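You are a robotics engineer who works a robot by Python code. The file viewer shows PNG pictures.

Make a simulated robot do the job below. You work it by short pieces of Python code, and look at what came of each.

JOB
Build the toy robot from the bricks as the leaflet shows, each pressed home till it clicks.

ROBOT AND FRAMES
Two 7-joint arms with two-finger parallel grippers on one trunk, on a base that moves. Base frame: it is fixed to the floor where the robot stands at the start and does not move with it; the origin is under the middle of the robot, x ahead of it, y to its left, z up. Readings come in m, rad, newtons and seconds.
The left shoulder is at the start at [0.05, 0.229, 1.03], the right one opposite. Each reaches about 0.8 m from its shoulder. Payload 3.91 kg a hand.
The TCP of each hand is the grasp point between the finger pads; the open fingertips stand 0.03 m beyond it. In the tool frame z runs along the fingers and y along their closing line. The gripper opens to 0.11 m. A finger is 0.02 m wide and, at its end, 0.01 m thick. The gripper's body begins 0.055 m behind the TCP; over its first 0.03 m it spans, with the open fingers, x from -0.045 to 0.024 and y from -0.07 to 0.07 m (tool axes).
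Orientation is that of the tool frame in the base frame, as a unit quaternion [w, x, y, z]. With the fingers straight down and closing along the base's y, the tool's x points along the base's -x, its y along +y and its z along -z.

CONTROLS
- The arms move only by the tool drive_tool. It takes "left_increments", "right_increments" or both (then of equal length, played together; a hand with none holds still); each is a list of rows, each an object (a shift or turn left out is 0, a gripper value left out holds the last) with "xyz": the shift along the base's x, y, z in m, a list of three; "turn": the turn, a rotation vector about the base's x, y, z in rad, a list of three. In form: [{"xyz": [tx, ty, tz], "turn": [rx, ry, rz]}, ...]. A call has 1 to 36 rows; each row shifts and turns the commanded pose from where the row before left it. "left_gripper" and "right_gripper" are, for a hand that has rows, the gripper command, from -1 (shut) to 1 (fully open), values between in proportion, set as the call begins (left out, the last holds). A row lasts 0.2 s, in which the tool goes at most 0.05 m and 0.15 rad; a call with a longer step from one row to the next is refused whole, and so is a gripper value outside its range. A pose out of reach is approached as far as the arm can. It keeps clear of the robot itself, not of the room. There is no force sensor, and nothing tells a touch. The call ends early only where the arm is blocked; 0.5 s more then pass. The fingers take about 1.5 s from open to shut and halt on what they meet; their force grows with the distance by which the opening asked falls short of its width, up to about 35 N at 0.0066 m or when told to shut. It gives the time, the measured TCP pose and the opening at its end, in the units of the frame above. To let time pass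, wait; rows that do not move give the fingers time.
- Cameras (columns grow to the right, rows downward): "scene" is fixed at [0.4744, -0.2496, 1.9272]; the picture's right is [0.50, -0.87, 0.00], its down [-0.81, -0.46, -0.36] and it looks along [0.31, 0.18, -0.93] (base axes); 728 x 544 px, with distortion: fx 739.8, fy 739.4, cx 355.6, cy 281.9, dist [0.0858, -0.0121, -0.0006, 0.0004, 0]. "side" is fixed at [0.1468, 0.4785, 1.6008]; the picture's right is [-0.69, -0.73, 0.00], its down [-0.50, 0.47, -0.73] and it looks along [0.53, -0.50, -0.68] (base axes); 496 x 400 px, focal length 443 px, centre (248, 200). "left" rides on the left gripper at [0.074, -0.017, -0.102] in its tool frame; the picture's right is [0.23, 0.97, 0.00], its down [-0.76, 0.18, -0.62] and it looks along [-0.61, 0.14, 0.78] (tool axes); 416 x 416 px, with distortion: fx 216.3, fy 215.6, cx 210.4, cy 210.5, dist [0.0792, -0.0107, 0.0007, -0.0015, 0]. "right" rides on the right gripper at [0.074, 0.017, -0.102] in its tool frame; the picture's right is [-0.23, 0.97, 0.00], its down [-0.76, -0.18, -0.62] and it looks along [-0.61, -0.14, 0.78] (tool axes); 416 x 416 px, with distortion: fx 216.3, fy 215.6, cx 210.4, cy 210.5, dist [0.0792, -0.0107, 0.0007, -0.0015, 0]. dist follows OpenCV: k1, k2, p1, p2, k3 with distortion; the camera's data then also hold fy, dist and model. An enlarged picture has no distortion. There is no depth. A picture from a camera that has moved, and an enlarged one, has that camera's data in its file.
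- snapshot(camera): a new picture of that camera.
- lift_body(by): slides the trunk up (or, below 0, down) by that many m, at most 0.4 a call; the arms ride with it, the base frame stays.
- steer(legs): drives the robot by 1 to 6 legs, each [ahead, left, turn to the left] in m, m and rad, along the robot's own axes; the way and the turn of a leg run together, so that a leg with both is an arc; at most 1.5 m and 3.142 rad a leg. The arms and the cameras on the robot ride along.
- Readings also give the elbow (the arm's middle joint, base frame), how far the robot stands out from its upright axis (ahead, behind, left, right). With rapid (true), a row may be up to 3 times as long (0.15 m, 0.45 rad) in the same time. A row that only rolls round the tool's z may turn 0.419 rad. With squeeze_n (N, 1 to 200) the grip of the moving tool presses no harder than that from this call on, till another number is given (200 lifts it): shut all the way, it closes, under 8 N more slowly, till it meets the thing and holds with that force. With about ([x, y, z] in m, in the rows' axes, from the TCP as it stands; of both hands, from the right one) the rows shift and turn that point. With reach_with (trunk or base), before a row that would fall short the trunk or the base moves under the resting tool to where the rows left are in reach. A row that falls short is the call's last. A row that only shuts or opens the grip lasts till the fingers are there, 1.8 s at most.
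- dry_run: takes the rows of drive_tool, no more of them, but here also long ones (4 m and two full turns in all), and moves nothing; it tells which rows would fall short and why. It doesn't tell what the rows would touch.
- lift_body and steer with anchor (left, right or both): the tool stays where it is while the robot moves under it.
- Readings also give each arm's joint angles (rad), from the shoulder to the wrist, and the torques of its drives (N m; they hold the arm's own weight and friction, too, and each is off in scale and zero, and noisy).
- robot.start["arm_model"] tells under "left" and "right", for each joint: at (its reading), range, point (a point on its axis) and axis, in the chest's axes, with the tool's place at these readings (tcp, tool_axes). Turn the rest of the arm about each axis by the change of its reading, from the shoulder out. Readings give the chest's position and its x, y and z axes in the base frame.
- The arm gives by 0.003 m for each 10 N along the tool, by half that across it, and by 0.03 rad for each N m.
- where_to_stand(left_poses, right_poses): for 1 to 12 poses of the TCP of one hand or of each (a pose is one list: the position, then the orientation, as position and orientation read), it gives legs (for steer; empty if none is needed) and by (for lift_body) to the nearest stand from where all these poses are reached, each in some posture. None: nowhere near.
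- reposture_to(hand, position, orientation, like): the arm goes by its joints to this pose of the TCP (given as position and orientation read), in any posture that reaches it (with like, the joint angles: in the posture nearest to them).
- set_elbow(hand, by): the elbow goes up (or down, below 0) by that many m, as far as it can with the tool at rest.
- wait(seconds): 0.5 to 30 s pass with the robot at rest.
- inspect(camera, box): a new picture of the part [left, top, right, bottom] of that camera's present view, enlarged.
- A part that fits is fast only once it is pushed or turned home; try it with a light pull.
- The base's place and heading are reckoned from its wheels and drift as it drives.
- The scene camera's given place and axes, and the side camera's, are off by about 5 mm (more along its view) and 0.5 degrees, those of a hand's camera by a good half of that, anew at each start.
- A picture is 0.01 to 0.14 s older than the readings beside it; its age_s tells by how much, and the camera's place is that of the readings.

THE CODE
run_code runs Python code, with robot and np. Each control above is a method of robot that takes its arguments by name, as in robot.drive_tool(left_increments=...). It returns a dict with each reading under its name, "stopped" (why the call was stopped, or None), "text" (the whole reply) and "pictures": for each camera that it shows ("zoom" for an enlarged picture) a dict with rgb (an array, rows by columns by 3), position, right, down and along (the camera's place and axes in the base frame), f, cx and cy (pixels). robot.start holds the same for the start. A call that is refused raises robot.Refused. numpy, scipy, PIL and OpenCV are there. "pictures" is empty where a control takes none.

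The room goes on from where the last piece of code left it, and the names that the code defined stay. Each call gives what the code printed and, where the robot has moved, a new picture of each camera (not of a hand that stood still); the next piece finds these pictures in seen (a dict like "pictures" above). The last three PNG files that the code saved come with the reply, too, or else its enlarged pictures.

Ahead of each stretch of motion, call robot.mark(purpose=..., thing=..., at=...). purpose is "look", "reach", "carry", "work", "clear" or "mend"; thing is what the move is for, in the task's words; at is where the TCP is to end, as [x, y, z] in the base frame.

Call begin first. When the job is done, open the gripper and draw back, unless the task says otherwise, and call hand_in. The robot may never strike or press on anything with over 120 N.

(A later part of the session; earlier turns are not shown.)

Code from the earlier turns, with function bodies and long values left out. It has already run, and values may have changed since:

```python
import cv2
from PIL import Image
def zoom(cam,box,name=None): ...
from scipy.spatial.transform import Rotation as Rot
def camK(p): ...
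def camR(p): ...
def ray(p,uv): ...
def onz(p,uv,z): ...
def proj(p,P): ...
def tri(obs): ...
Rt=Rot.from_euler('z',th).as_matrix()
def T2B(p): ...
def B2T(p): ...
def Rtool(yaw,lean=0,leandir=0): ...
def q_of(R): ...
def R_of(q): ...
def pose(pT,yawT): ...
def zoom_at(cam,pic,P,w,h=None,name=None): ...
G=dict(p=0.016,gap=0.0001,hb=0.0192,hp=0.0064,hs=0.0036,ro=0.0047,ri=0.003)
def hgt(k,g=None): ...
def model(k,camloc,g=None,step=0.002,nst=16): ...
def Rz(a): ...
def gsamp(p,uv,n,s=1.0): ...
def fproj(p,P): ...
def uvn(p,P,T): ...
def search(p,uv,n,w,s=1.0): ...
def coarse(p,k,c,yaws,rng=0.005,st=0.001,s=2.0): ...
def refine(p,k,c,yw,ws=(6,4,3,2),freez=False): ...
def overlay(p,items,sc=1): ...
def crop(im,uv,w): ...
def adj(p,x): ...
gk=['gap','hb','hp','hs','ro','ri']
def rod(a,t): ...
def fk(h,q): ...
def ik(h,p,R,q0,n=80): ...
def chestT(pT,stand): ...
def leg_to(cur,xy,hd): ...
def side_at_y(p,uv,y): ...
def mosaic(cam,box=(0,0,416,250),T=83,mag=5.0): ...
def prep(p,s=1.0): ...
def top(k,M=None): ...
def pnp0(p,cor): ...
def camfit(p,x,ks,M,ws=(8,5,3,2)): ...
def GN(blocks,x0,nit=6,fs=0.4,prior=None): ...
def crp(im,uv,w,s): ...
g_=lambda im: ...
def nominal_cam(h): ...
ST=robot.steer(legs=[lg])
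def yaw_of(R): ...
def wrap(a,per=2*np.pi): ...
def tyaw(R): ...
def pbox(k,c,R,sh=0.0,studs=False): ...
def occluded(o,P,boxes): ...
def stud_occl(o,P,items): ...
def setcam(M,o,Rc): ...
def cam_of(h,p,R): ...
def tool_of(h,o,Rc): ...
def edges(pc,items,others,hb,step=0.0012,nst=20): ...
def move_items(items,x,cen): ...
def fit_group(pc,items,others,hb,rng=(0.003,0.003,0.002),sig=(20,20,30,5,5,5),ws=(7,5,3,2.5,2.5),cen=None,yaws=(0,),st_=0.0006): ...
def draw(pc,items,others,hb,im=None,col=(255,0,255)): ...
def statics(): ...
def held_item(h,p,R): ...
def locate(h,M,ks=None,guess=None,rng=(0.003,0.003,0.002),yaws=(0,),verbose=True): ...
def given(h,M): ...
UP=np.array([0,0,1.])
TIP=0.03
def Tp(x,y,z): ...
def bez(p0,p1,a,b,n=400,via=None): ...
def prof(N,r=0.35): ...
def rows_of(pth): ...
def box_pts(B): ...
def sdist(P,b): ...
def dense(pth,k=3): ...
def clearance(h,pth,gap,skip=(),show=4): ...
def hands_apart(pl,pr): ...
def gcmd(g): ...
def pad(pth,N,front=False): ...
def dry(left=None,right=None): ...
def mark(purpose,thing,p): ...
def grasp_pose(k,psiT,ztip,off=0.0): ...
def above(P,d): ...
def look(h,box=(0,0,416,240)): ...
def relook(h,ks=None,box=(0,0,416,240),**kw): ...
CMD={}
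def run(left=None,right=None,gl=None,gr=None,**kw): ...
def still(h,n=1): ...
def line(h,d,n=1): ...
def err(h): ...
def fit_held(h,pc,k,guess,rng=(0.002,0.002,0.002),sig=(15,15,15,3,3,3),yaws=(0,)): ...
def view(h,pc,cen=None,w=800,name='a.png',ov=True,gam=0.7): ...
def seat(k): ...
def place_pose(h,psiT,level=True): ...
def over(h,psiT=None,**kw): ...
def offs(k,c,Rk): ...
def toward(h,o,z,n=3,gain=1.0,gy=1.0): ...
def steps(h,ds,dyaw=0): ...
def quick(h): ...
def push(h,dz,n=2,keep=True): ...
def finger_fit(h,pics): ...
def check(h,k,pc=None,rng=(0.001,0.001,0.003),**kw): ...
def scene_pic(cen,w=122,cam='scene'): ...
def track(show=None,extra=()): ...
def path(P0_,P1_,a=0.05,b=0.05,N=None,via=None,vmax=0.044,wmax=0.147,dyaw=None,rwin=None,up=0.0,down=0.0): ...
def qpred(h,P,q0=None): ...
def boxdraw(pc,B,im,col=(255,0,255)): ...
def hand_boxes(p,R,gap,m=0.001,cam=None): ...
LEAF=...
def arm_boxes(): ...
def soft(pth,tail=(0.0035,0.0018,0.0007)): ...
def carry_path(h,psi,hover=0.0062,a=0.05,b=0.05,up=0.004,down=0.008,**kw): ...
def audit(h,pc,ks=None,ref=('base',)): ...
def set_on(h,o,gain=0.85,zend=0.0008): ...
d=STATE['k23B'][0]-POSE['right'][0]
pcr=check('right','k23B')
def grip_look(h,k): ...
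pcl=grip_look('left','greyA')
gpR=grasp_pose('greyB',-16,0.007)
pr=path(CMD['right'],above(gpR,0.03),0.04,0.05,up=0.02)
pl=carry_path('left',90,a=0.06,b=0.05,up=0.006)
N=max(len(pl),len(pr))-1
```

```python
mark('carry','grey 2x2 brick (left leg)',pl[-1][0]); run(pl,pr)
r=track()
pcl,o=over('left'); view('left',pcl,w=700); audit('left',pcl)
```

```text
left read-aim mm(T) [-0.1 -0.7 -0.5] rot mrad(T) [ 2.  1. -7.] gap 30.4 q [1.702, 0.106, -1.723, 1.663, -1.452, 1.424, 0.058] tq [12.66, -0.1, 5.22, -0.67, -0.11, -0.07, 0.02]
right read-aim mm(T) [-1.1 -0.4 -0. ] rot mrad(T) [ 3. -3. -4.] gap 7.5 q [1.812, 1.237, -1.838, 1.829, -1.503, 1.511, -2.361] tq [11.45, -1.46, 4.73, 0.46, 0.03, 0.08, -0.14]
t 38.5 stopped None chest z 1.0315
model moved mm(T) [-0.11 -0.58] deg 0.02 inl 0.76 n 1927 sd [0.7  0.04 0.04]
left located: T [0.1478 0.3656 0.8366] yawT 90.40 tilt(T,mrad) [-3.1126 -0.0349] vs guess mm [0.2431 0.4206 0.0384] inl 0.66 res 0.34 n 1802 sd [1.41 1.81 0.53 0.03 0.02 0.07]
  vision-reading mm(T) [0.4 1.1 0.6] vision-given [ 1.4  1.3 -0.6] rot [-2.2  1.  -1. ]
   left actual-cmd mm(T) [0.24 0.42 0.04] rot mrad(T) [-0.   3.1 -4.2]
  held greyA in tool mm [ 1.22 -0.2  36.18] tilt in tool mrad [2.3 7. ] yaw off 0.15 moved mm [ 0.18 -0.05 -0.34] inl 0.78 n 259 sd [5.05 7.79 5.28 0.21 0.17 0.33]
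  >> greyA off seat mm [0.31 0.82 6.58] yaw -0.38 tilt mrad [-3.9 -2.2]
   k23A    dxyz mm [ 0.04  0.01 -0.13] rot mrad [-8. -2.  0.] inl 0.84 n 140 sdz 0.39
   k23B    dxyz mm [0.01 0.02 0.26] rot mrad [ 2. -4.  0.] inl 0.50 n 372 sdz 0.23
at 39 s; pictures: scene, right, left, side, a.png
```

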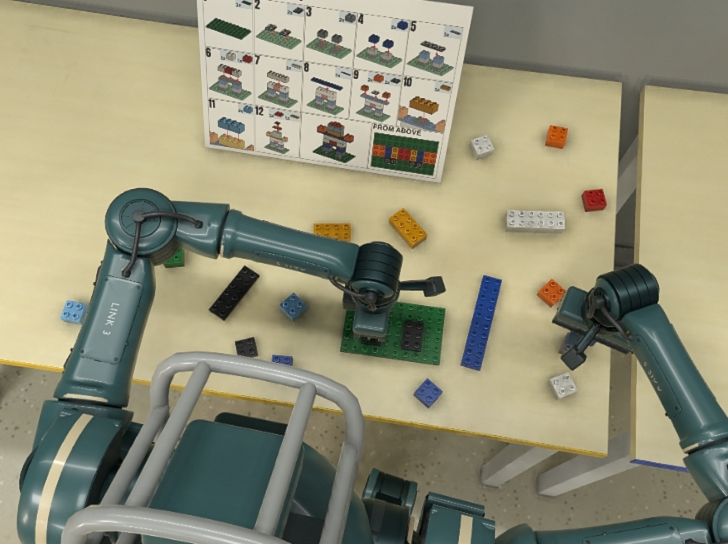

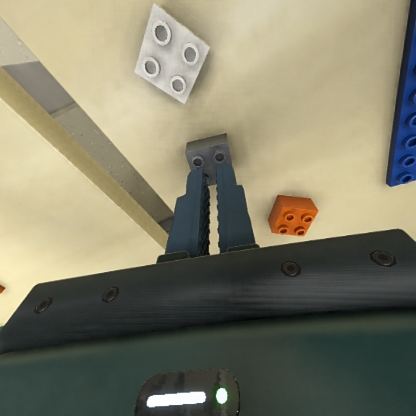

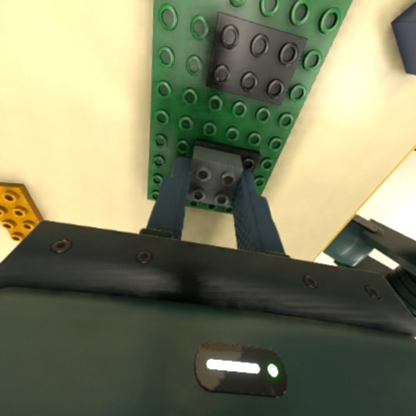

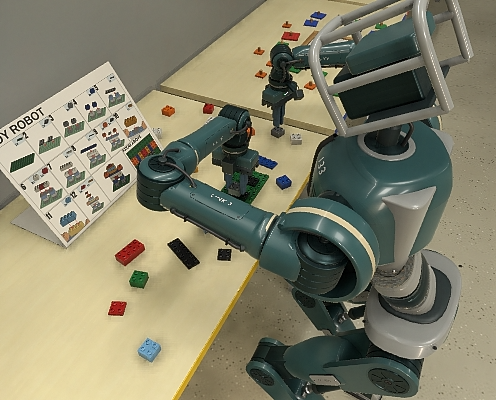

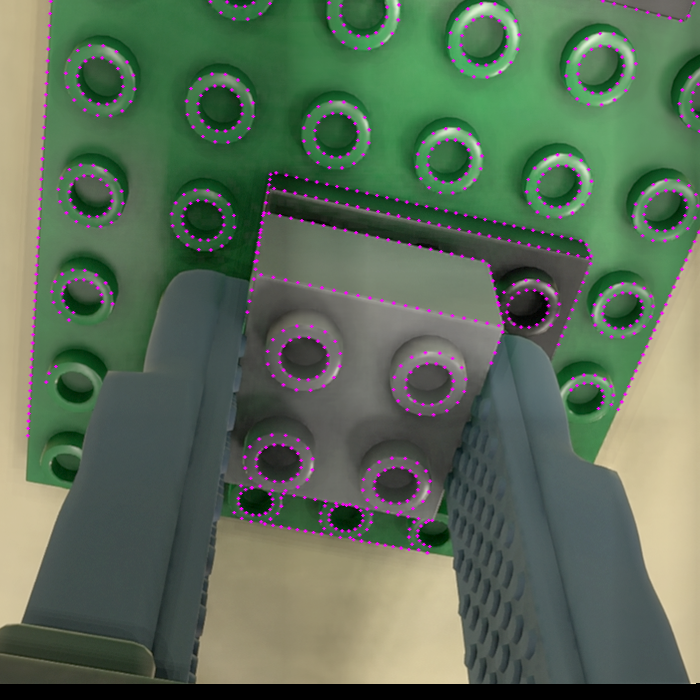

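```python
def press_path(h,o,zend,gain=0.85,st=0.0035):
    d,dy=o; rows=[(-d[0]*gain,-d[1]*gain,-0.0004)]; z=d[2]-0.0004
    if z>0.0036: rows.append((0,0,-(z-0.003))); z=0.003
    n=int(np.ceil((z-zend)/st)); rows+=[(0,0,-(z-zend)/n)]*n
    return steps(h,rows,dyaw=-dy)
pl=press_path('left',o,-0.003)
pr=pad(path(CMD['right'],gpR,0,0,N=4),7,front=True)
mark('work','grey 2x2 brick (left leg)',place_pose('left',90)[0]); run(pl,pr,gr=0.052)
def pressed(h,z=0.0,**kw):
    k,ct,Rk=HELD[h]; p,R=CMD[h]; POSE[h]=(np.r_[p[:2],seat(k)[0][2]+z+ct[2]],R)
    return over(h,rng=(0.0024,0.0024,0.003),**kw)
pcl,o=pressed('left',0.0015); view('left',pcl,w=640);
```

```text
left read-aim mm(T) [-1.6 -1.1  6.1] rot mrad(T) [-2. -4. -4.] gap 30.4 q [1.698, 0.105, -1.726, 1.663, -1.461, 1.417, 0.072] tq [8.09, -0.02, 1.64, -1.19, -0.54, -0.57, -0.07]
right read-aim mm(T) [-1.2 -0.4 -0.9] rot mrad(T) [ 1. -4. -4.] gap 51.9 q [1.745, 1.232, -1.859, 1.822, -1.543, 1.436, -2.361] tq [11.35, -0.68, 4.67, 1.31, -0.02, 0.04, -0.19]
t 40.3 stopped None chest z 1.0304
left located: T [0.1467 0.3647 0.8345] yawT 90.94 tilt(T,mrad) [ 2.9182 -3.1116] vs guess mm [-0.6277  0.2336  3.0347] inl 0.66 res 0.33 n 1806 sd [1.36 1.78 0.51 0.03 0.02 0.07]
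  vision-reading mm(T) [0.9 1.3 1.5] vision-given [ 0.5  0.7 -0.9] rot [-2.6  1.6 -1.4]
   left actual-cmd mm(T) [-0.63  0.23  7.57] rot mrad(T) [-3.1 -2.9 -1.3]
  held greyA in tool mm [ 1.21 -0.21 36.18] tilt in tool mrad [2.9 8. ] yaw off 0.21 moved mm [-0.01 -0.01 -0.  ] inl 0.76 n 259 sd [5.23 8.   5.35 0.22 0.17 0.33]
  >> greyA off seat mm [-0.59 -0.15  4.54] yaw 0.10 tilt mrad [-10.8   0.2]
at 40 s; pictures: scene, right, side, a.png
```

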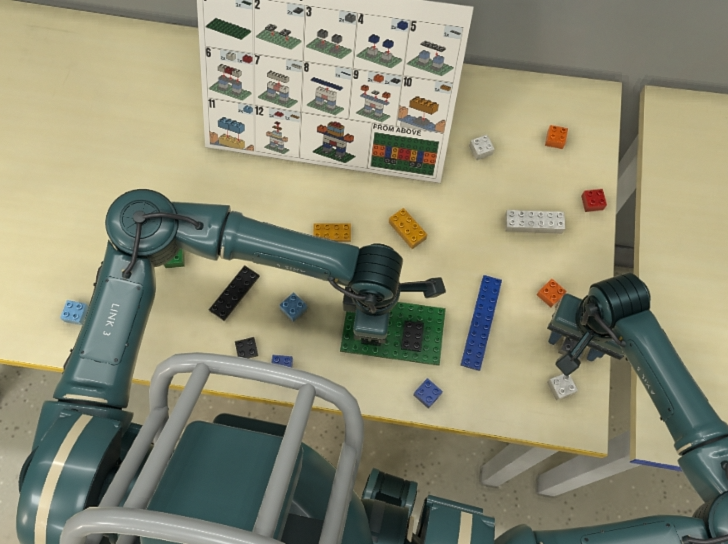

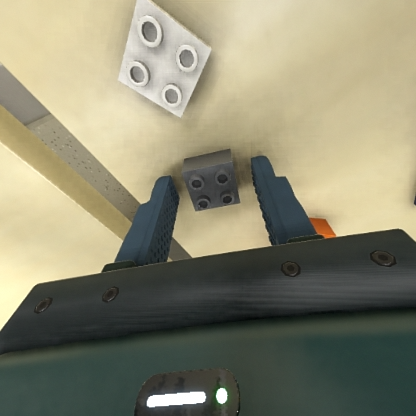

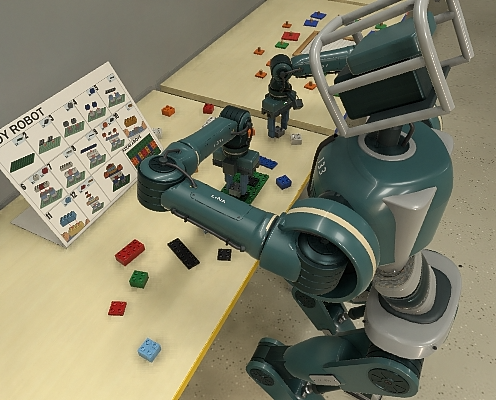

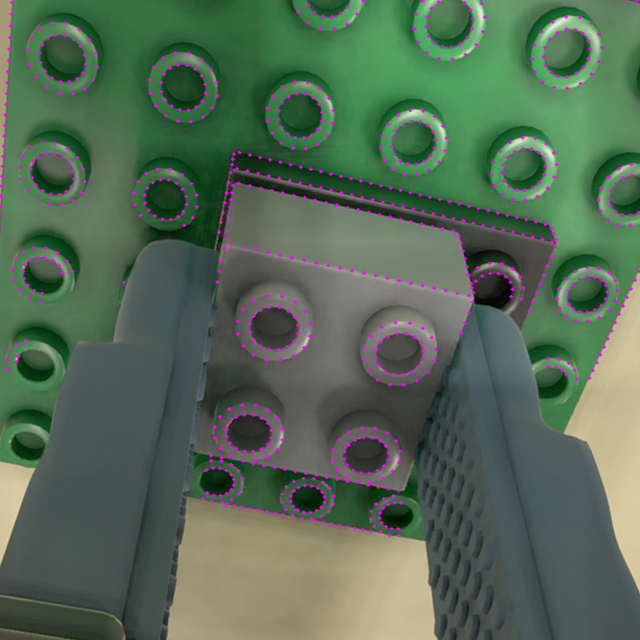

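```python
d=o[0]; u=-d[:2]/np.linalg.norm(d[:2]); s=np.linalg.norm(d[:2])+0.0001
pl=steps('left',[(0,0,0.0033),(0,0,0.003),(u[0]*s/2,u[1]*s/2,0),(u[0]*s/2,u[1]*s/2,0)])
mark('work','grey 2x2 brick (left leg)',place_pose('left',90)[0]); run(pl)
pcl,o=pressed('left',0.0035); view('left',pcl,w=640);
```

```text
left read-aim mm(T) [ 0.4  0.1 -0.9] rot mrad(T) [ 0.  0. -6.] gap 30.4 q [1.696, 0.106, -1.726, 1.66, -1.457, 1.419, 0.063] tq [11.78, 0.55, 4.57, -0.84, -0.18, 0.08, -0.07]
t 41.5 stopped None chest z 1.0299
left located: T [0.1476 0.3646 0.8338] yawT 90.82 tilt(T,mrad) [-2.3307 -1.5097] vs guess mm [-0.3827 -0.0763  0.3522] inl 0.66 res 0.32 n 1798 sd [1.34 1.8  0.52 0.03 0.02 0.07]
  vision-reading mm(T) [-0.8 -0.2  1.5] vision-given [ 0.1 -0.3  0.6] rot [-2.5 -0.3 -1.5]
   left actual-cmd mm(T) [-0.38 -0.08  0.59] rot mrad(T) [-1.5  2.3 -3.4]
  held greyA in tool mm [ 1.21 -0.25 36.17] tilt in tool mrad [3.  9.5] yaw off 0.24 moved mm [ 0.   -0.04 -0.01] inl 0.73 n 259 sd [5.34 8.24 5.49 0.23 0.17 0.34]
  >> greyA off seat mm [ 0.18 -0.23  3.86] yaw -0.05 tilt mrad [-7.1 -1.6]
at 42 s; pictures: scene, side, a.png
```

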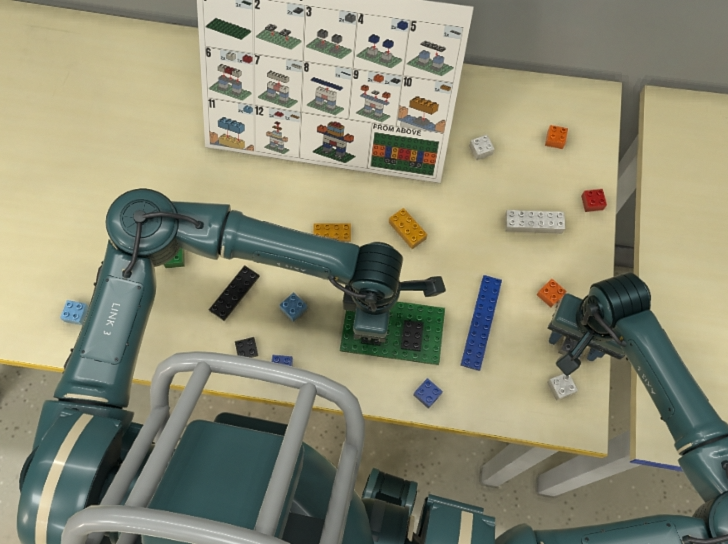

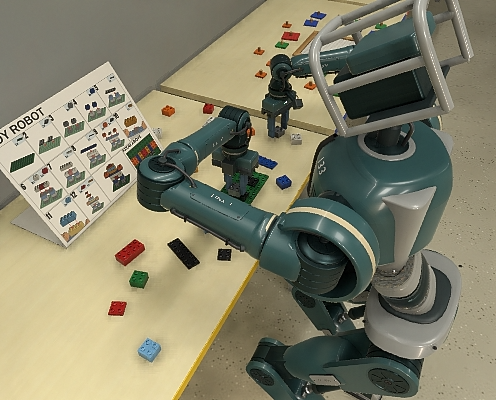

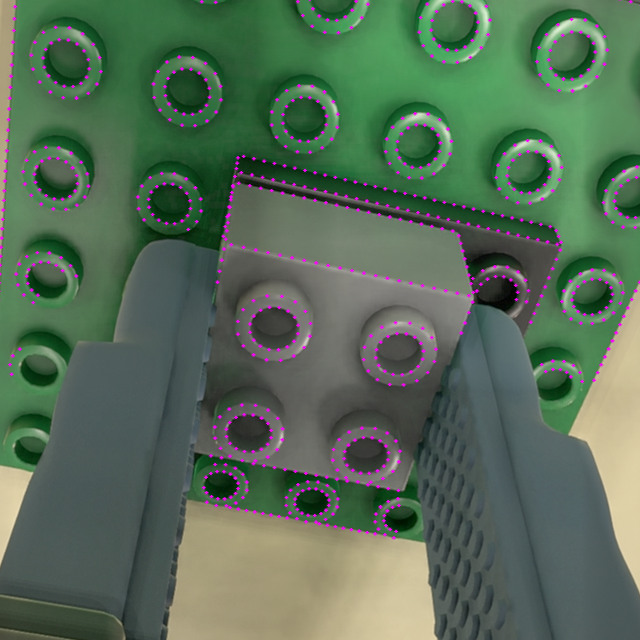

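```python
run(line('left',-UP*0.0072,3))
pcl,o=pressed('left',0.002); view('left',pcl,w=640);
```

```text
left read-aim mm(T) [-0.4 -0.7  3.4] rot mrad(T) [ 1. -2. -4.] gap 30.4 q [1.689, 0.106, -1.731, 1.66, -1.464, 1.415, 0.065] tq [9.34, -0.88, 2.78, -0.89, -0.22, -0.22, -0.09]
t 42.4 stopped None chest z 1.03
left located: T [0.1476 0.3646 0.8305] yawT 90.85 tilt(T,mrad) [-1.1725 -1.5385] vs guess mm [-0.4002 -0.0961 -1.4246] inl 0.65 res 0.35 n 1773 sd [1.29 1.75 0.52 0.03 0.02 0.06]
  vision-reading mm(T) [0.  0.6 1.1] vision-given [ 0.4  0.4 -0.1] rot [-1.   0.8 -1.1]
   left actual-cmd mm(T) [-0.4 -0.1  4.5] rot mrad(T) [-1.5  1.2 -2.8]
  held greyA in tool mm [ 1.29 -0.28 36.09] tilt in tool mrad [ 1.7 10.2] yaw off 0.26 moved mm [ 0.08 -0.03 -0.08] inl 0.77 n 258 sd [5.15 7.82 5.37 0.22 0.17 0.33]
  >> greyA off seat mm [ 0.24 -0.32  0.66] yaw -0.04 tilt mrad [-9.  -0.2]
at 42 s; pictures: scene, left, side, a.png
```

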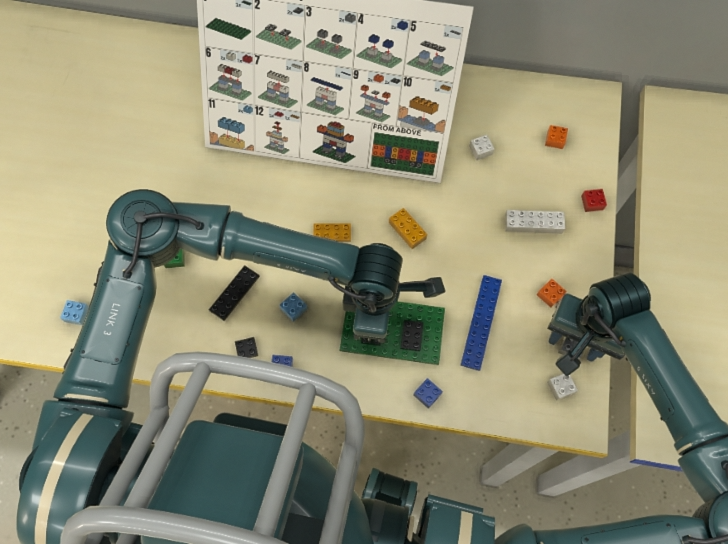

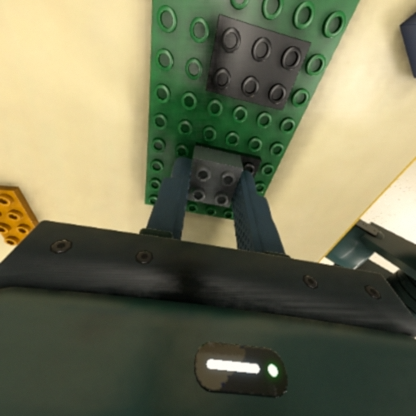

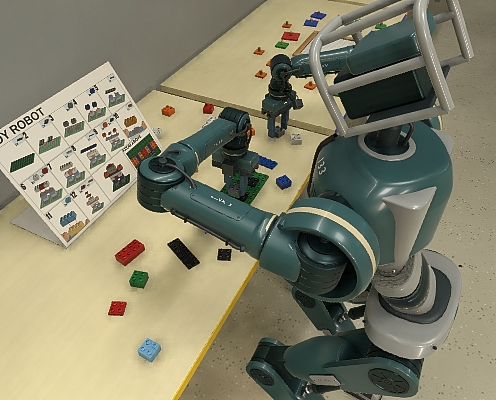

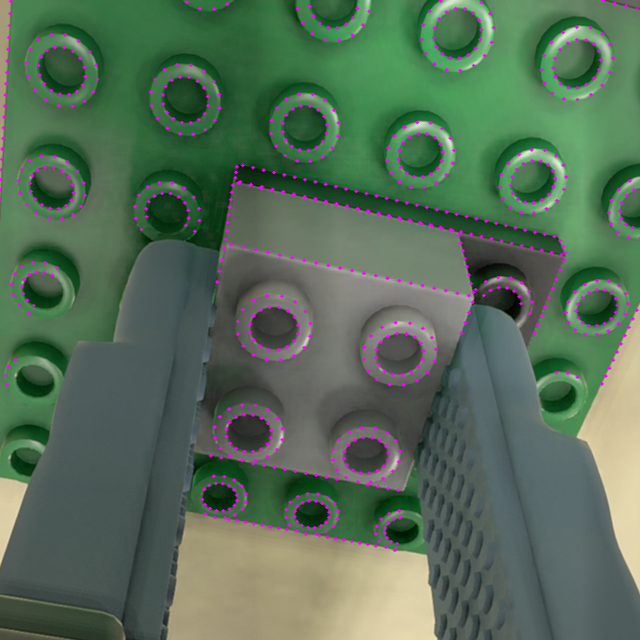

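```python
run(line('left',-UP*0.0045,2),still('right'),gr=0)
pcl,o=pressed('left',0.0005)
run(steps('left',[(0,0,0.004),(0,0,0.004),(0,0,0.003)]))
pcl,o=pressed('left',0.0005); view('left',pcl,w=640);
print('hand z by reading',ST['left_position'][2]+0.0012,'by model',POSE['left'][0][2])
pcr=grip_look('right','greyB')
```

```text
left read-aim mm(T) [-0.4 -0.7  7.8] rot mrad(T) [ 1. -2. -4.] gap 30.4 q [1.693, 0.103, -1.744, 1.656, -1.461, 1.401, 0.063] tq [6.56, -0.41, 0.31, -0.53, -0.24, -0.44, -0.04]
right read-aim mm(T) [-1.1 -1.   0.2] rot mrad(T) [ 1. -4. -2.] gap 30.5 q [1.742, 1.232, -1.861, 1.824, -1.546, 1.429, -2.36] tq [11.23, -0.78, 4.41, 0.75, 0.12, 0.16, -0.18]
t 43.1 stopped None chest z 1.0327
left located: T [0.1476 0.3646 0.8304] yawT 90.85 tilt(T,mrad) [-0.397 -1.46 ] vs guess mm [-0.4294 -0.1056 -0.0141] inl 0.65 res 0.33 n 1766 sd [1.3  1.77 0.53 0.03 0.02 0.06]
  vision-reading mm(T) [0.  0.6 1.1] vision-given [ 0.4  0.4 -0.1] rot [-1.   0.5 -1. ]
   left actual-cmd mm(T) [-0.43 -0.11  8.83] rot mrad(T) [-1.5  0.4 -2.9]
  held greyA in tool mm [ 1.18 -0.26 36.21] tilt in tool mrad [ 3.1 10.5] yaw off 0.29 moved mm [-0.11  0.02  0.12] inl 0.75 n 259 sd [5.2  8.05 5.38 0.22 0.17 0.33]
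  >> greyA off seat mm [ 0.22 -0.23  0.37] yaw -0.07 tilt mrad [-10.1  -1.7]
left read-aim mm(T) [-0.2 -0.2 -1.2] rot mrad(T) [ 3. -0. -4.] gap 30.4 q [1.698, 0.103, -1.74, 1.658, -1.456, 1.407, 0.065] tq [13.28, -0.03, 5.74, -1.17, -0.03, -0.05, -0.04]
t 44.0 stopped None chest z 1.0325
left located: T [0.1476 0.3646 0.8304] yawT 90.85 tilt(T,mrad) [-0.5491 -1.4178] vs guess mm [-0.4277 -0.1063 -0.0993] inl 0.64 res 0.33 n 1773 sd [1.3  1.76 0.53 0.03 0.02 0.06]
  vision-reading mm(T) [-0.2  0.1 -0.9] vision-given [-1.   0.7 -2. ] rot [-0.6  2.5 -1.9]
   left actual-cmd mm(T) [-0.43 -0.11 -2.14] rot mrad(T) [-1.4  0.5 -2.9]
  held greyA in tool mm [ 1.18 -0.26 36.21] tilt in tool mrad [ 3.1 10.3] yaw off 0.29 moved mm [-0. -0.  0.] inl 0.77 n 259 sd [5.12 7.91 5.27 0.22 0.16 0.32]
  >> greyA off seat mm [ 0.22 -0.22  0.4 ] yaw -0.07 tilt mrad [-9.7 -1.7]
hand z by reading 0.8325 by model 0.83040900041563
  held greyB in tool mm [ 0.43  0.11 37.94] tilt in tool mrad [-3.6 -0.6] yaw off -0.09 moved mm [0.43 0.11 0.94] inl 0.71 n 256 sd [8.32 5.06 5.47 0.19 0.19 0.31]
at 44 s; pictures: scene, right, side, a.png
```

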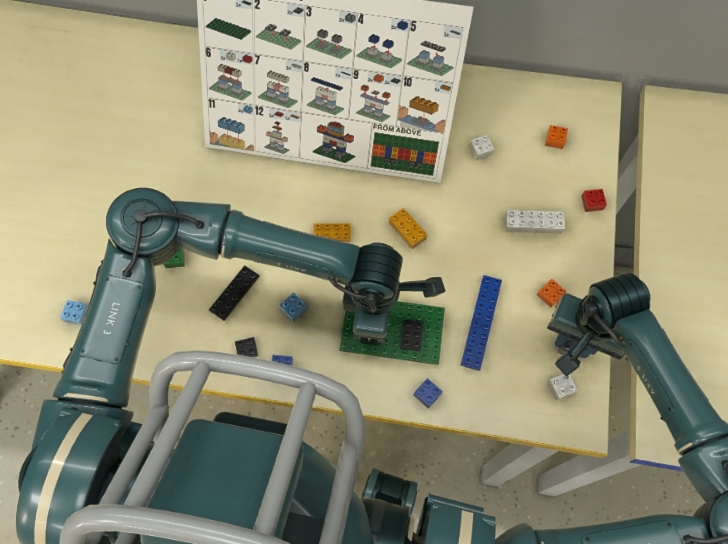

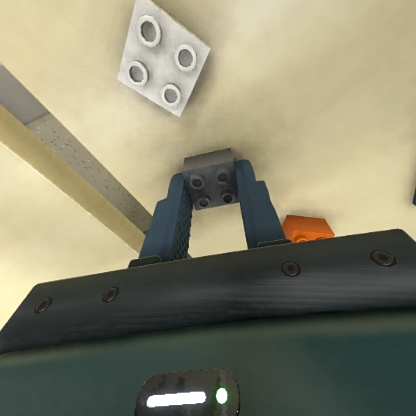

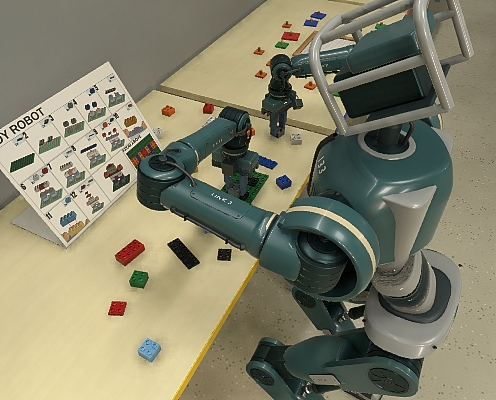

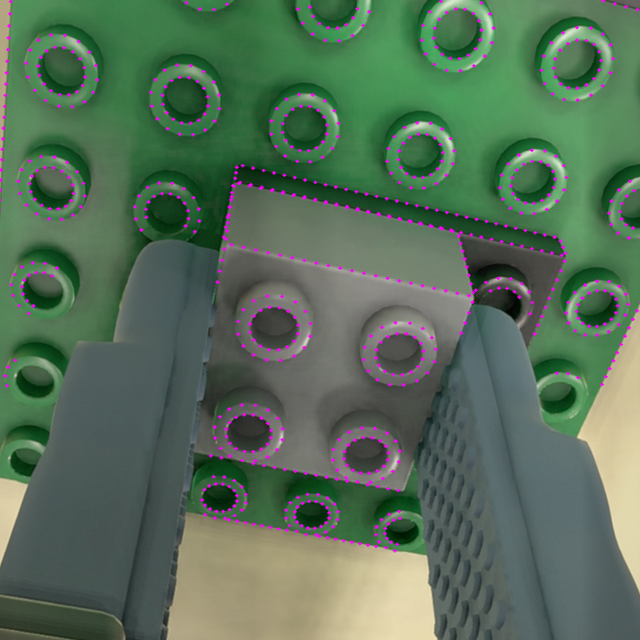

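```python
def kindres(pc,items,others,hb):
    P,T,kd,ID=edges(pc,items,others,hb); uv,n=uvn(pc,P,T); q,st=search(pc,uv,n,4)
    off=np.sum((q-uv)*n,1); return P,kd,ID,off,st,uv,n
p,R=POSE['left']; items=[(k,*STATE[k]) for k in BUILT]+[('greyA',*seat('greyA'))]
hb=hand_boxes(p,R,GAP['left'],0.0007)
G0=dict(G)
for it in range(3):
    blocks=[]; 
    for (k,c,Rk) in items:
        cl=(pcl['position']-c)@Rk; m,t,kd=model(k,cl,step=0.0012,nst=20); Pall=m@Rk.T+c
        Pv,_,_,_=edges(pcl,[(k,c,Rk)],[i for i in items if i[0]!=k],hb)
        from scipy.spatial import cKDTree
        sel=cKDTree(Pall).query(Pv)[1]; m,t,kd=m[sel],t[sel],kd[sel]
        dm=[]
        for g_k in gk:
            g2=dict(G); g2[g_k]+=1e-3; dm.append(model(k,cl,g2,step=0.0012,nst=20)[0][sel]-m)
        dm=np.array(dm); uv,n=uvn(pcl,m@Rk.T+c,t@Rk.T); q,st=search(pcl,uv,n,4); wt=np.sqrt(np.clip(st/0.02,0,1))*(0.5 if k=='base' else 1)
        blocks.append((lambda x,m=m,dm=dm,q=q,n=n,wt=wt,c=c,Rk=Rk:wt*np.sum((fproj(adj(pcl,x[:6]*1e-3),(m+np.tensordot(x[6:12],dm,1))@Rk.T+c)-q)*n,1),list(range(12)),True))
    x,H,res=GN(blocks,np.zeros(12),fs=0.8)
print(x,res,3*np.sqrt(np.diag(np.linalg.inv(H))))
for sig in [(15,15,15,3,3,3),(1,1,15,3,3,3)]:
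    r=fit_group(pcl,[items[-1]],items[:-1],hb,rng=None,sig=sig,cen=items[-1][1],ws=(4,3,2.5)); print(sig,r['x'][:3]@Rt*1e3,r['x'][3:]@Rt*1e3,r['inl'],r['sd'])
im=draw(pcl,items,[],hb,(np.clip((pcl['rgb']/255.)**0.7,0,1)*255).astype(np.uint8)); uv=fproj(pcl,(p+R[:,2]*0.025)[None])[0]
Image.fromarray(cv2.resize(crop(im,uv,400),None,fx=2.5,fy=2.5,interpolation=cv2.INTER_CUBIC)).save('a.png')
```

```text
[-0.8494  0.1813 -0.0978  0.0311  0.1082  0.1809  0.002   0.1494  0.2266 -0.0403  0.0979  0.0518] 0.23226265398432155 [1.6177 1.8289 0.6337 0.2623 0.2394 0.1962 0.027  0.1946 0.1973 0.1102 0.0255 0.0253]
(15, 15, 15, 3, 3, 3) [ 1.4113 -5.9969  0.7261] [ 0.1451 -0.2115  0.3712] 0.7722007722007722 [5.1597 7.831  5.3335 0.2183 0.167  0.329 ]
(1, 1, 15, 3, 3, 3) [ 0.06   -0.0499  3.1457] [ 0.0269 -0.2101  0.3323] 0.7325581395348837 [0.9821 0.9936 4.1877 0.1375 0.1541 0.3336]
at 44 s; pictures: a.png
```

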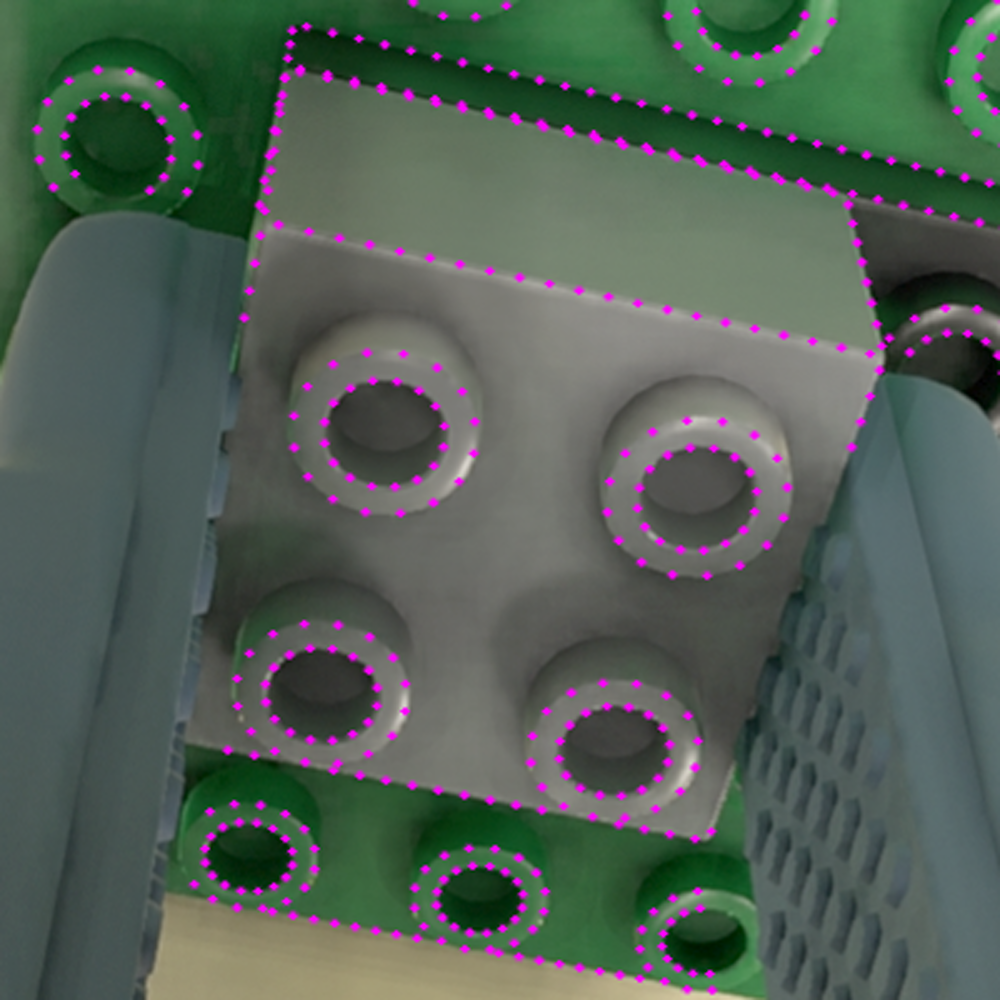

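```python
G.update(hb=0.01896,hp=0.00612,hs=0.00411,ro=0.00459,ri=0.00302)
def fit_held(h,pc,k,guess,rng=(0.002,0.002,0.002),sig=(2.5,2.5,12,3,3,3),yaws=(0,),keep_tilt=False):
    p,R=POSE[h]; others=[(j,*STATE[j]) for j in statics() if j!=k]
    r=fit_group(pc,[(k,*guess)],others,hand_boxes(p,R,GAP[h],0.0007),rng=rng,sig=sig,cen=guess[0],yaws=yaws,st_=0.0004)
    _,c,Rk=r['items'][0]; rv=r['x'][:3]
    Rs=Rk if keep_tilt else Rz(rv[2])@guess[1]
    HELD[h]=(k,(c-p)@R,R.T@Rs)
    print('  held',k,'in tool mm',(HELD[h][1]*1e3).round(2),'tilt mrad',((R.T@Rk)[:2,2]*1e3).round(1),'yaw %.2f'%np.degrees(wrap(np.arctan2(HELD[h][2][1,0],HELD[h][2][0,0]),np.pi/2)),'moved',((c-guess[0])@R*1e3).round(2),'inl %.2f n %d'%(r['inl'],r['n']))
    return c,Rk
def done(h):
    k=HELD[h][0]; STATE[k]=seat(k); BUILT.append(k); HELD[h]=None
def away(h,P,wait=1,**kw):
    pth=path(CMD[h],P,**kw); return [pth[0]]*wait+pth
mark('work','grey 2x2 brick (left leg)',CMD['left'][0]-UP*0.0023); run(line('left',-UP*0.0023,1))
done('left'); HELD['right']=None; pcr=grip_look('right','greyB')
gpL=grasp_pose('blueA',93,0.0075)
pl=away('left',gpL,a=0.03,b=0.04,up=0.02,down=0.02)
r=track()
pr=carry_path('right',0,a=0.06,b=0.05,up=0.006); pr=[pr[0]]*4+pr
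N=max(len(pl),len(pr))-1
clearance('left',pl,0.052,skip=['blueA']); clearance('right',pr,GAP['right']); hands_apart(pad(pl,N),pad(pr,N)); dry(pl,pr); view('right',pcr,w=400);
```

```text
left read-aim mm(T) [ 0.2 -1.3 -0.3] rot mrad(T) [-0. -0. -4.] gap 30.4 q [1.695, 0.101, -1.744, 1.656, -1.459, 1.403, 0.065] tq [12.11, 0.64, 5.2, -0.58, -0.06, -0.12, -0.05]
t 44.7 stopped None chest z 1.0327
  held greyB in tool mm [ 0.28  0.06 38.23] tilt mrad [-0.5 -0. ] yaw -0.10 moved [0.28 0.06 1.23] inl 0.77 n 255
model moved mm(T) [1.06 0.37] deg -0.01 inl 0.76 n 1824 sd [0.72 0.04 0.04]
left clear mm: k23A 3@0, greyA 8@2, base 9@0, k22 32@8 | rows 9
right clear mm: k23B 2@16, base 9@16, greyA 19@16, whiteB 25@6 | rows 16
hands apart mm 43
every row is in reach
at 45 s; pictures: scene, side, a.png
```

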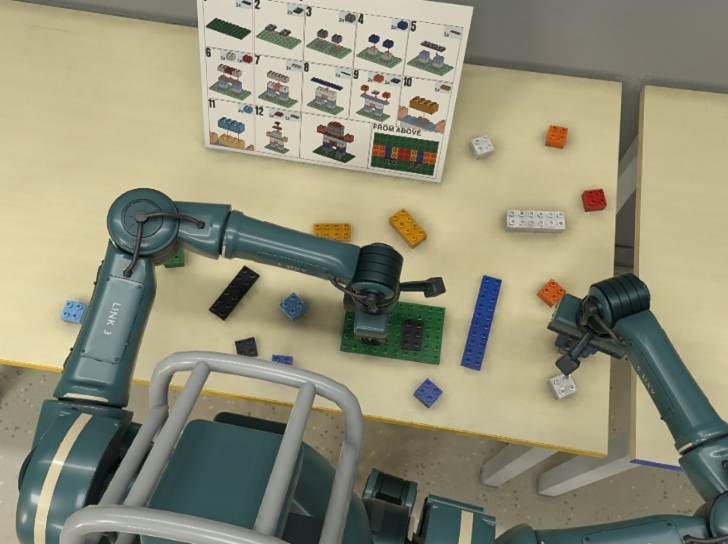

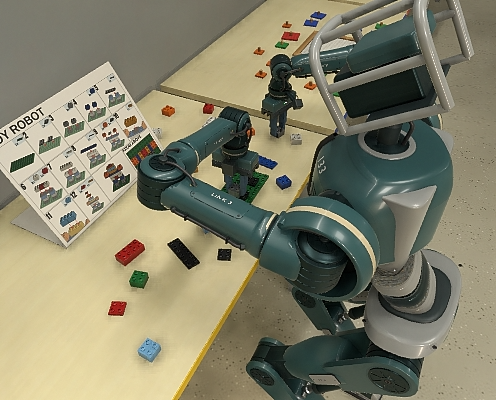

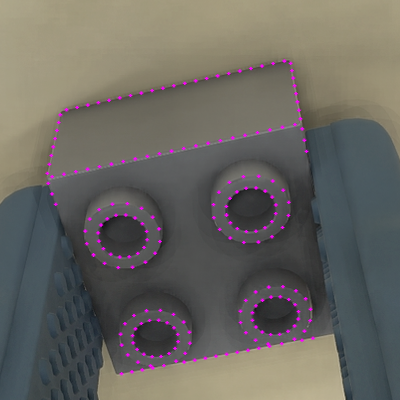

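```python
def dense(pth,k=4,tau=0.13):
    out=[]; P=pth+[pth[-1]]*3; p,R=pth[0]; al=1-np.exp(-0.2/k/tau)
    for (p0,R0),(p1,R1) in zip(P[:-1],P[1:]):
        rv=Rot.from_matrix(R1@R0.T).as_rotvec()
        for t in np.arange(1,k+1)/k:
            pa,Ra=p0+(p1-p0)*t,Rot.from_rotvec(rv*t).as_matrix()@R0
            p=p+al*(pa-p); R=Rot.from_rotvec(al*Rot.from_matrix(Ra@R.T).as_rotvec()).as_matrix()@R; out.append((p,R))
    return out
def clearance(h,pth,gap,skip=(),show=5):
    ob={k:pbox(k,*STATE[k],studs=True) for k in statics() if k not in skip}; ob['leaf']=LEAF[0]; ob['leaffoot']=LEAF[1]; mn={}
    for i,(p,R) in enumerate(dense(pth)):
        P=box_pts(hand_boxes(p,R,gap,0,h)+[pbox(*it) for it in held_item(h,p,R)])
        for k,b in ob.items():
            if np.linalg.norm(b[0]-p)<0.25+b[2].max():
                d=sdist(P,b)
                if d<mn.get(k,(9,))[0]-1e-5: mn[k]=(d,i/4)
    s=sorted(mn.items(),key=lambda v:v[1][0])[:show]
    print(h,'clear mm:',', '.join('%s %.0f@%.0f'%(k,d*1e3,i) for k,(d,i) in s),'| rows',len(pth)-1)
    return dict((k,v[0]) for k,v in mn.items())
pl=away('left',gpL,a=0.035,b=0.04,up=0.022,down=0.025,N=12)
c1=clearance('left',pl,0.052); c2=clearance('right',pr,GAP['right']); hands_apart(pad(pl,N),pad(pr,N))
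assert c1['greyA']>0.007 and c1['blueA']>0.007
mark('carry','grey 2x2 brick (right leg)',pr[-1][0]); run(pl,pr,gl=0.052)
r=track()
pcr,o=over('right'); view('right',pcr,w=700); audit('right',pcr)
```

```text
left clear mm: k23A 3@0, greyA 9@4, base 9@0, blueA 9@11, k22 32@14 | rows 13
right clear mm: k23B 2@18, base 9@18, greyA 19@18, whiteB 25@6, k23A 25@18 | rows 16
hands apart mm 43
left read-aim mm(T) [ 1.1 -0.9 -1.2] rot mrad(T) [ 4. -5. -6.] gap 52.5 q [1.733, 0.501, -1.806, 2.292, -1.567, 1.363, 0.342] tq [10.57, -0.12, 4.16, -0.59, -0.1, 0.05, -0.06]
right read-aim mm(T) [-1.2 -1.1 -0.7] rot mrad(T) [ 1.  4. -2.] gap 30.5 q [1.775, 0.648, -1.813, 2.0, -1.466, 1.4, -1.911] tq [14.17, -0.31, 4.56, 0.18, -0.02, -0.04, -0.13]
t 48.4 stopped None chest z 1.0289
model moved mm(T) [-0.19 -0.19] deg 0.03 inl 0.78 n 1697 sd [0.73 0.04 0.04]
right located: T [0.1497 0.2999 0.8388] yawT 0.48 tilt(T,mrad) [-4.4621  0.3905] vs guess mm [0.0906 0.0864 0.5926] inl 0.82 res 0.26 n 2450 sd [0.74 0.91 0.35 0.02 0.02 0.04]
  vision-reading mm(T) [1.3 1.2 1.3] vision-given [0.6 1.2 0.3] rot [-0.6 -1.  -1.2]
   right actual-cmd mm(T) [0.09 0.09 0.59] rot mrad(T) [ 0.4  4.5 -0.8]
  held greyB in tool mm [ 0.3   0.09 38.11] tilt mrad [-0.3  0.1] yaw -0.06 moved [ 0.02  0.02 -0.12] inl 0.75 n 255
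  >> greyB off seat mm [0.08 0.32 6.91] yaw -0.11 tilt mrad [ 4.8 -0.3]
   k23A    dxyz mm [ 0.06 -0.03 -0.06] rot mrad [-5.  4.  0.] inl 0.77 n 232 sdz 0.38
   k23B    dxyz mm [ 0.05  0.02 -0.02] rot mrad [-1.  5. -0.] inl 0.88 n 170 sdz 0.50
   greyA   dxyz mm [ 0.09 -0.02  0.  ] rot mrad [ 2. -2.  0.] inl 0.87 n 330 sdz 0.17
at 48 s; pictures: scene, right, left, side, a.png
```

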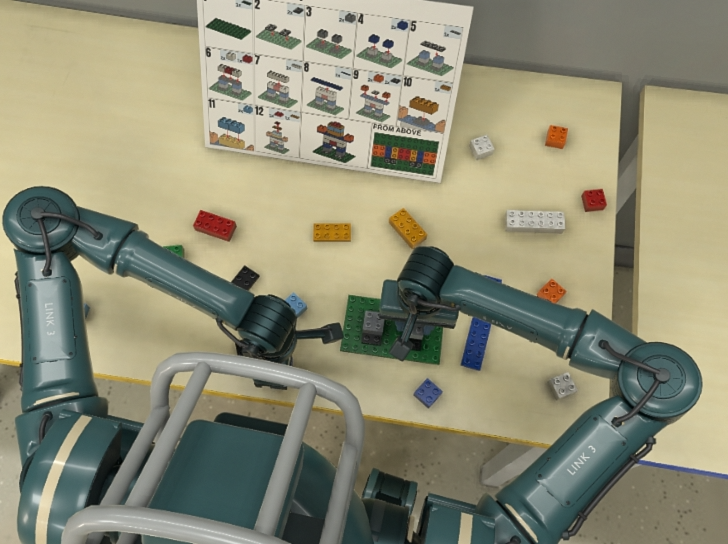

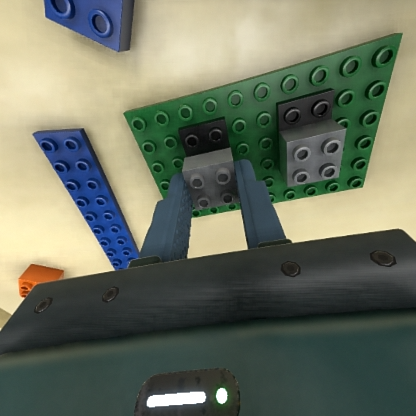

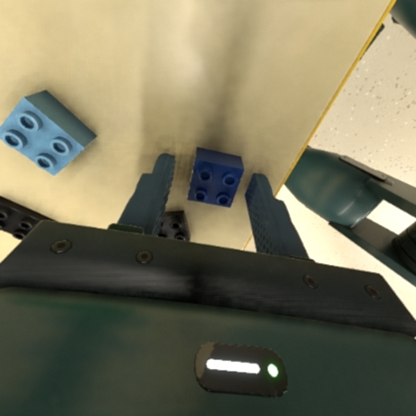

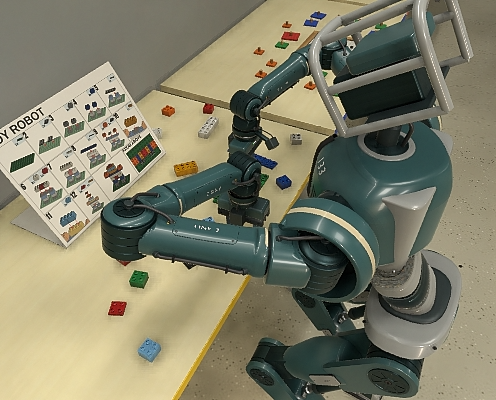

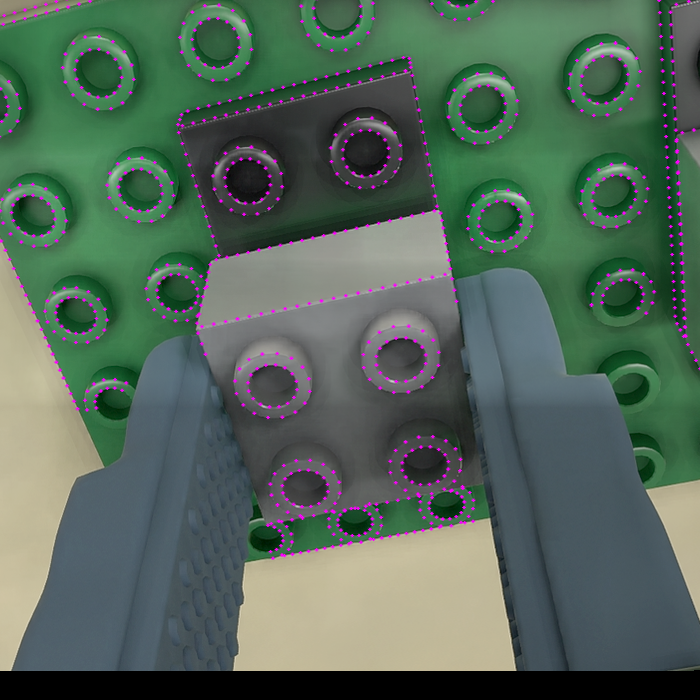

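```python
def touch_path(h,o,zend=0.0024,gain=0.9,gy=0.7):
    d,dy=o; dz=d[2]-zend
    return steps(h,[(-d[0]*gain,-d[1]*gain,-dz*0.2),(0,0,-dz*0.4),(0,0,-dz*0.4)],dyaw=-dy*gy)
pr=touch_path('right',o)
mark('work','grey 2x2 brick (right leg)',place_pose('right',0)[0]); run(still('left'),pr,gl=0)
pcr,o=pressed('right',0.0035); view('right',pcr,w=500);
```

```text
left read-aim mm(T) [ 1.2 -0.8 -1.1] rot mrad(T) [ 4. -5. -6.] gap 30.4 q [1.733, 0.501, -1.806, 2.292, -1.567, 1.363, 0.342] tq [10.01, -0.33, 4.55, -0.22, -0.05, -0.02, -0.06]
right read-aim mm(T) [-1.  -0.9 -0.3] rot mrad(T) [ 0.  2. -3.] gap 30.5 q [1.77, 0.648, -1.817, 2.004, -1.477, 1.393, -1.908] tq [12.67, -0.37, 3.95, -0.26, 0.05, 0.12, -0.2]
t 49.4 stopped None chest z 1.029
right located: T [0.1497 0.2997 0.8354] yawT 0.63 tilt(T,mrad) [-2.7396  0.6538] vs guess mm [ 0.1021  0.1712 -0.0183] inl 0.81 res 0.28 n 2445 sd [0.73 0.91 0.35 0.02 0.02 0.04]
  vision-reading mm(T) [1.1 1.  2. ] vision-given [0.9 2.2 0.8] rot [ 0.2 -0.6 -4.7]
   right actual-cmd mm(T) [0.1  0.17 1.68] rot mrad(T) [0.7 2.7 0.4]
  held greyB in tool mm [ 0.3   0.08 38.12] tilt mrad [-0.2  0.1] yaw -0.07 moved [-0.   -0.    0.01] inl 0.76 n 255
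  >> greyB off seat mm [0.09 0.12 3.47] yaw 0.05 tilt mrad [ 3.  -0.6]
at 49 s; pictures: scene, right, left, side, a.png
```

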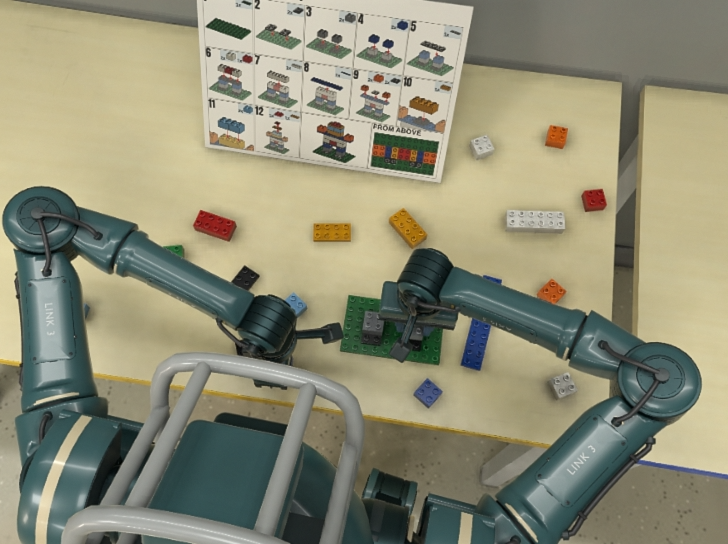

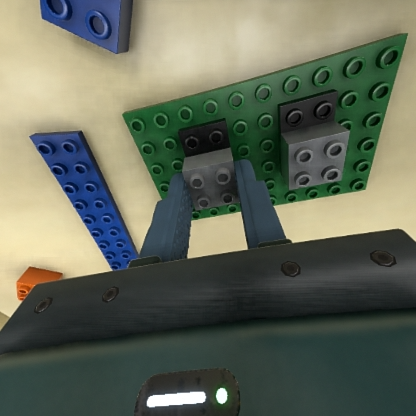

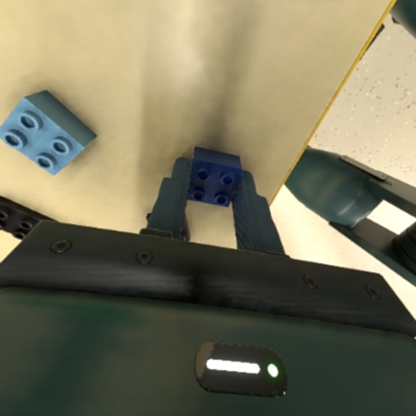

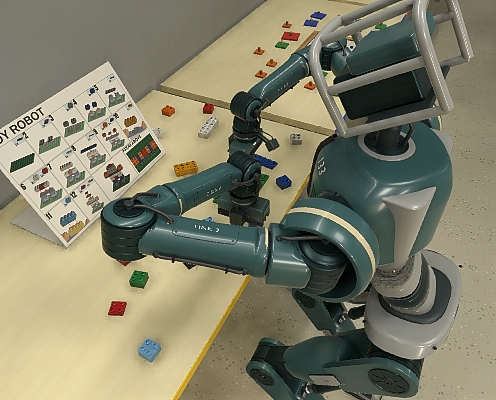

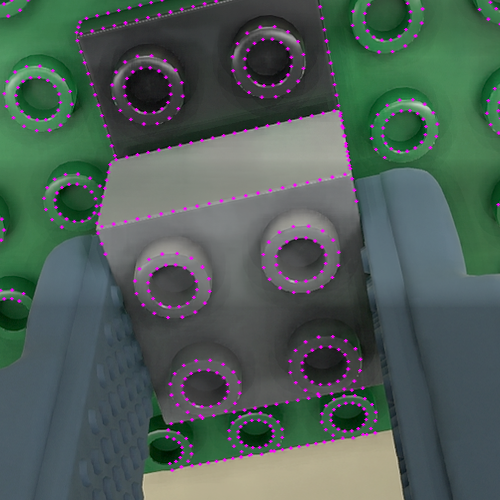

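```python
def press_pull(h,o,defl=0.0085,pull=0.0018,e0=0.0):
    """from a light touch: press till the arm gives by defl at the seat, then rise to a light pull"""
    k,ct,_=HELD[h]; zc=CMD[h][0][2]+e0-(POSE[h][0][2]-o[0][2])      # commanded height of the part over its seat
    dn=zc+defl; n=int(np.ceil(dn/0.0036)); upw=defl+pull; m=int(np.ceil(upw/0.0055))
    return steps(h,[(0,0,-dn/n)]*n+[(0,0,0)]*2+[(0,0,upw/m)]*m)
def pulled(h,**kw):
    pc,o=pressed(h,0.0002,**kw); lift=CMD[h][0][2]-POSE[h][0][2]
    print('  model lifted mm: by command %.1f, by reading %.1f'%(lift*1e3,(ST[h+'_position'][2]+0.0012-POSE[h][0][2])*1e3)); return pc,o,lift
def set_down(h,lift,thing):
    mark('work',thing,CMD[h][0]-UP*(lift+0.0002)); run(**{h:line(h,-UP*(lift+0.0002),1)})
pr=press_pull('right',o,e0=0.0003); mark('work','grey 2x2 brick (right leg)',place_pose('right',0)[0]); run(right=pr)
pcr,o,lift=pulled('right'); view('right',pcr,w=600); audit('right',pcr)
pcl=grip_look('left','blueA')
```

```text
right read-aim mm(T) [-0.7 -0.9 -2.3] rot mrad(T) [-2.  2. -3.] gap 30.5 q [1.763, 0.648, -1.817, 2.005, -1.484, 1.393, -1.906] tq [15.28, 0.5, 4.57, 0.66, 0.09, 0.11, -0.13]
t 51.2 stopped None chest z 1.0287
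right located: T [0.1495 0.2997 0.832 ] yawT 0.62 tilt(T,mrad) [1.0817 0.7353] vs guess mm [-0.0402  0.1686 -0.1665] inl 0.79 res 0.28 n 2404 sd [0.7  0.89 0.36 0.02 0.02 0.04]
  vision-reading mm(T) [0.6 1.  0.9] vision-given [0.8 0.8 0.6] rot [-2.1 -4.3 -2.2]
   right actual-cmd mm(T) [-0.04  0.17 -1.47] rot mrad(T) [ 0.7 -1.1  0.3]
  held greyB in tool mm [ 0.31  0.08 38.08] tilt mrad [-0.  0.] yaw -0.04 moved [ 0.01 -0.   -0.04] inl 0.81 n 255
  >> greyB off seat mm [0.08 0.12 0.07] yaw 0.01 tilt mrad [-1.  -0.7]
  model lifted mm: by command 1.5, by reading 0.3
   k23A    dxyz mm [ 0.06 -0.04 -0.05] rot mrad [-6.  3.  0.] inl 0.78 n 232 sdz 0.36
   k23B    dxyz mm [0.05 0.02 0.02] rot mrad [0. 4. 0.] inl 0.89 n 173 sdz 0.48
   greyA   dxyz mm [ 0.09 -0.03  0.01] rot mrad [ 2. -3.  0.] inl 0.87 n 327 sdz 0.16
  held blueA in tool mm [ 0.1   0.01 37.81] tilt mrad [0.1 0. ] yaw -0.14 moved [0.1  0.01 0.31] inl 0.75 n 257
at 51 s; pictures: scene, side, a.png
```

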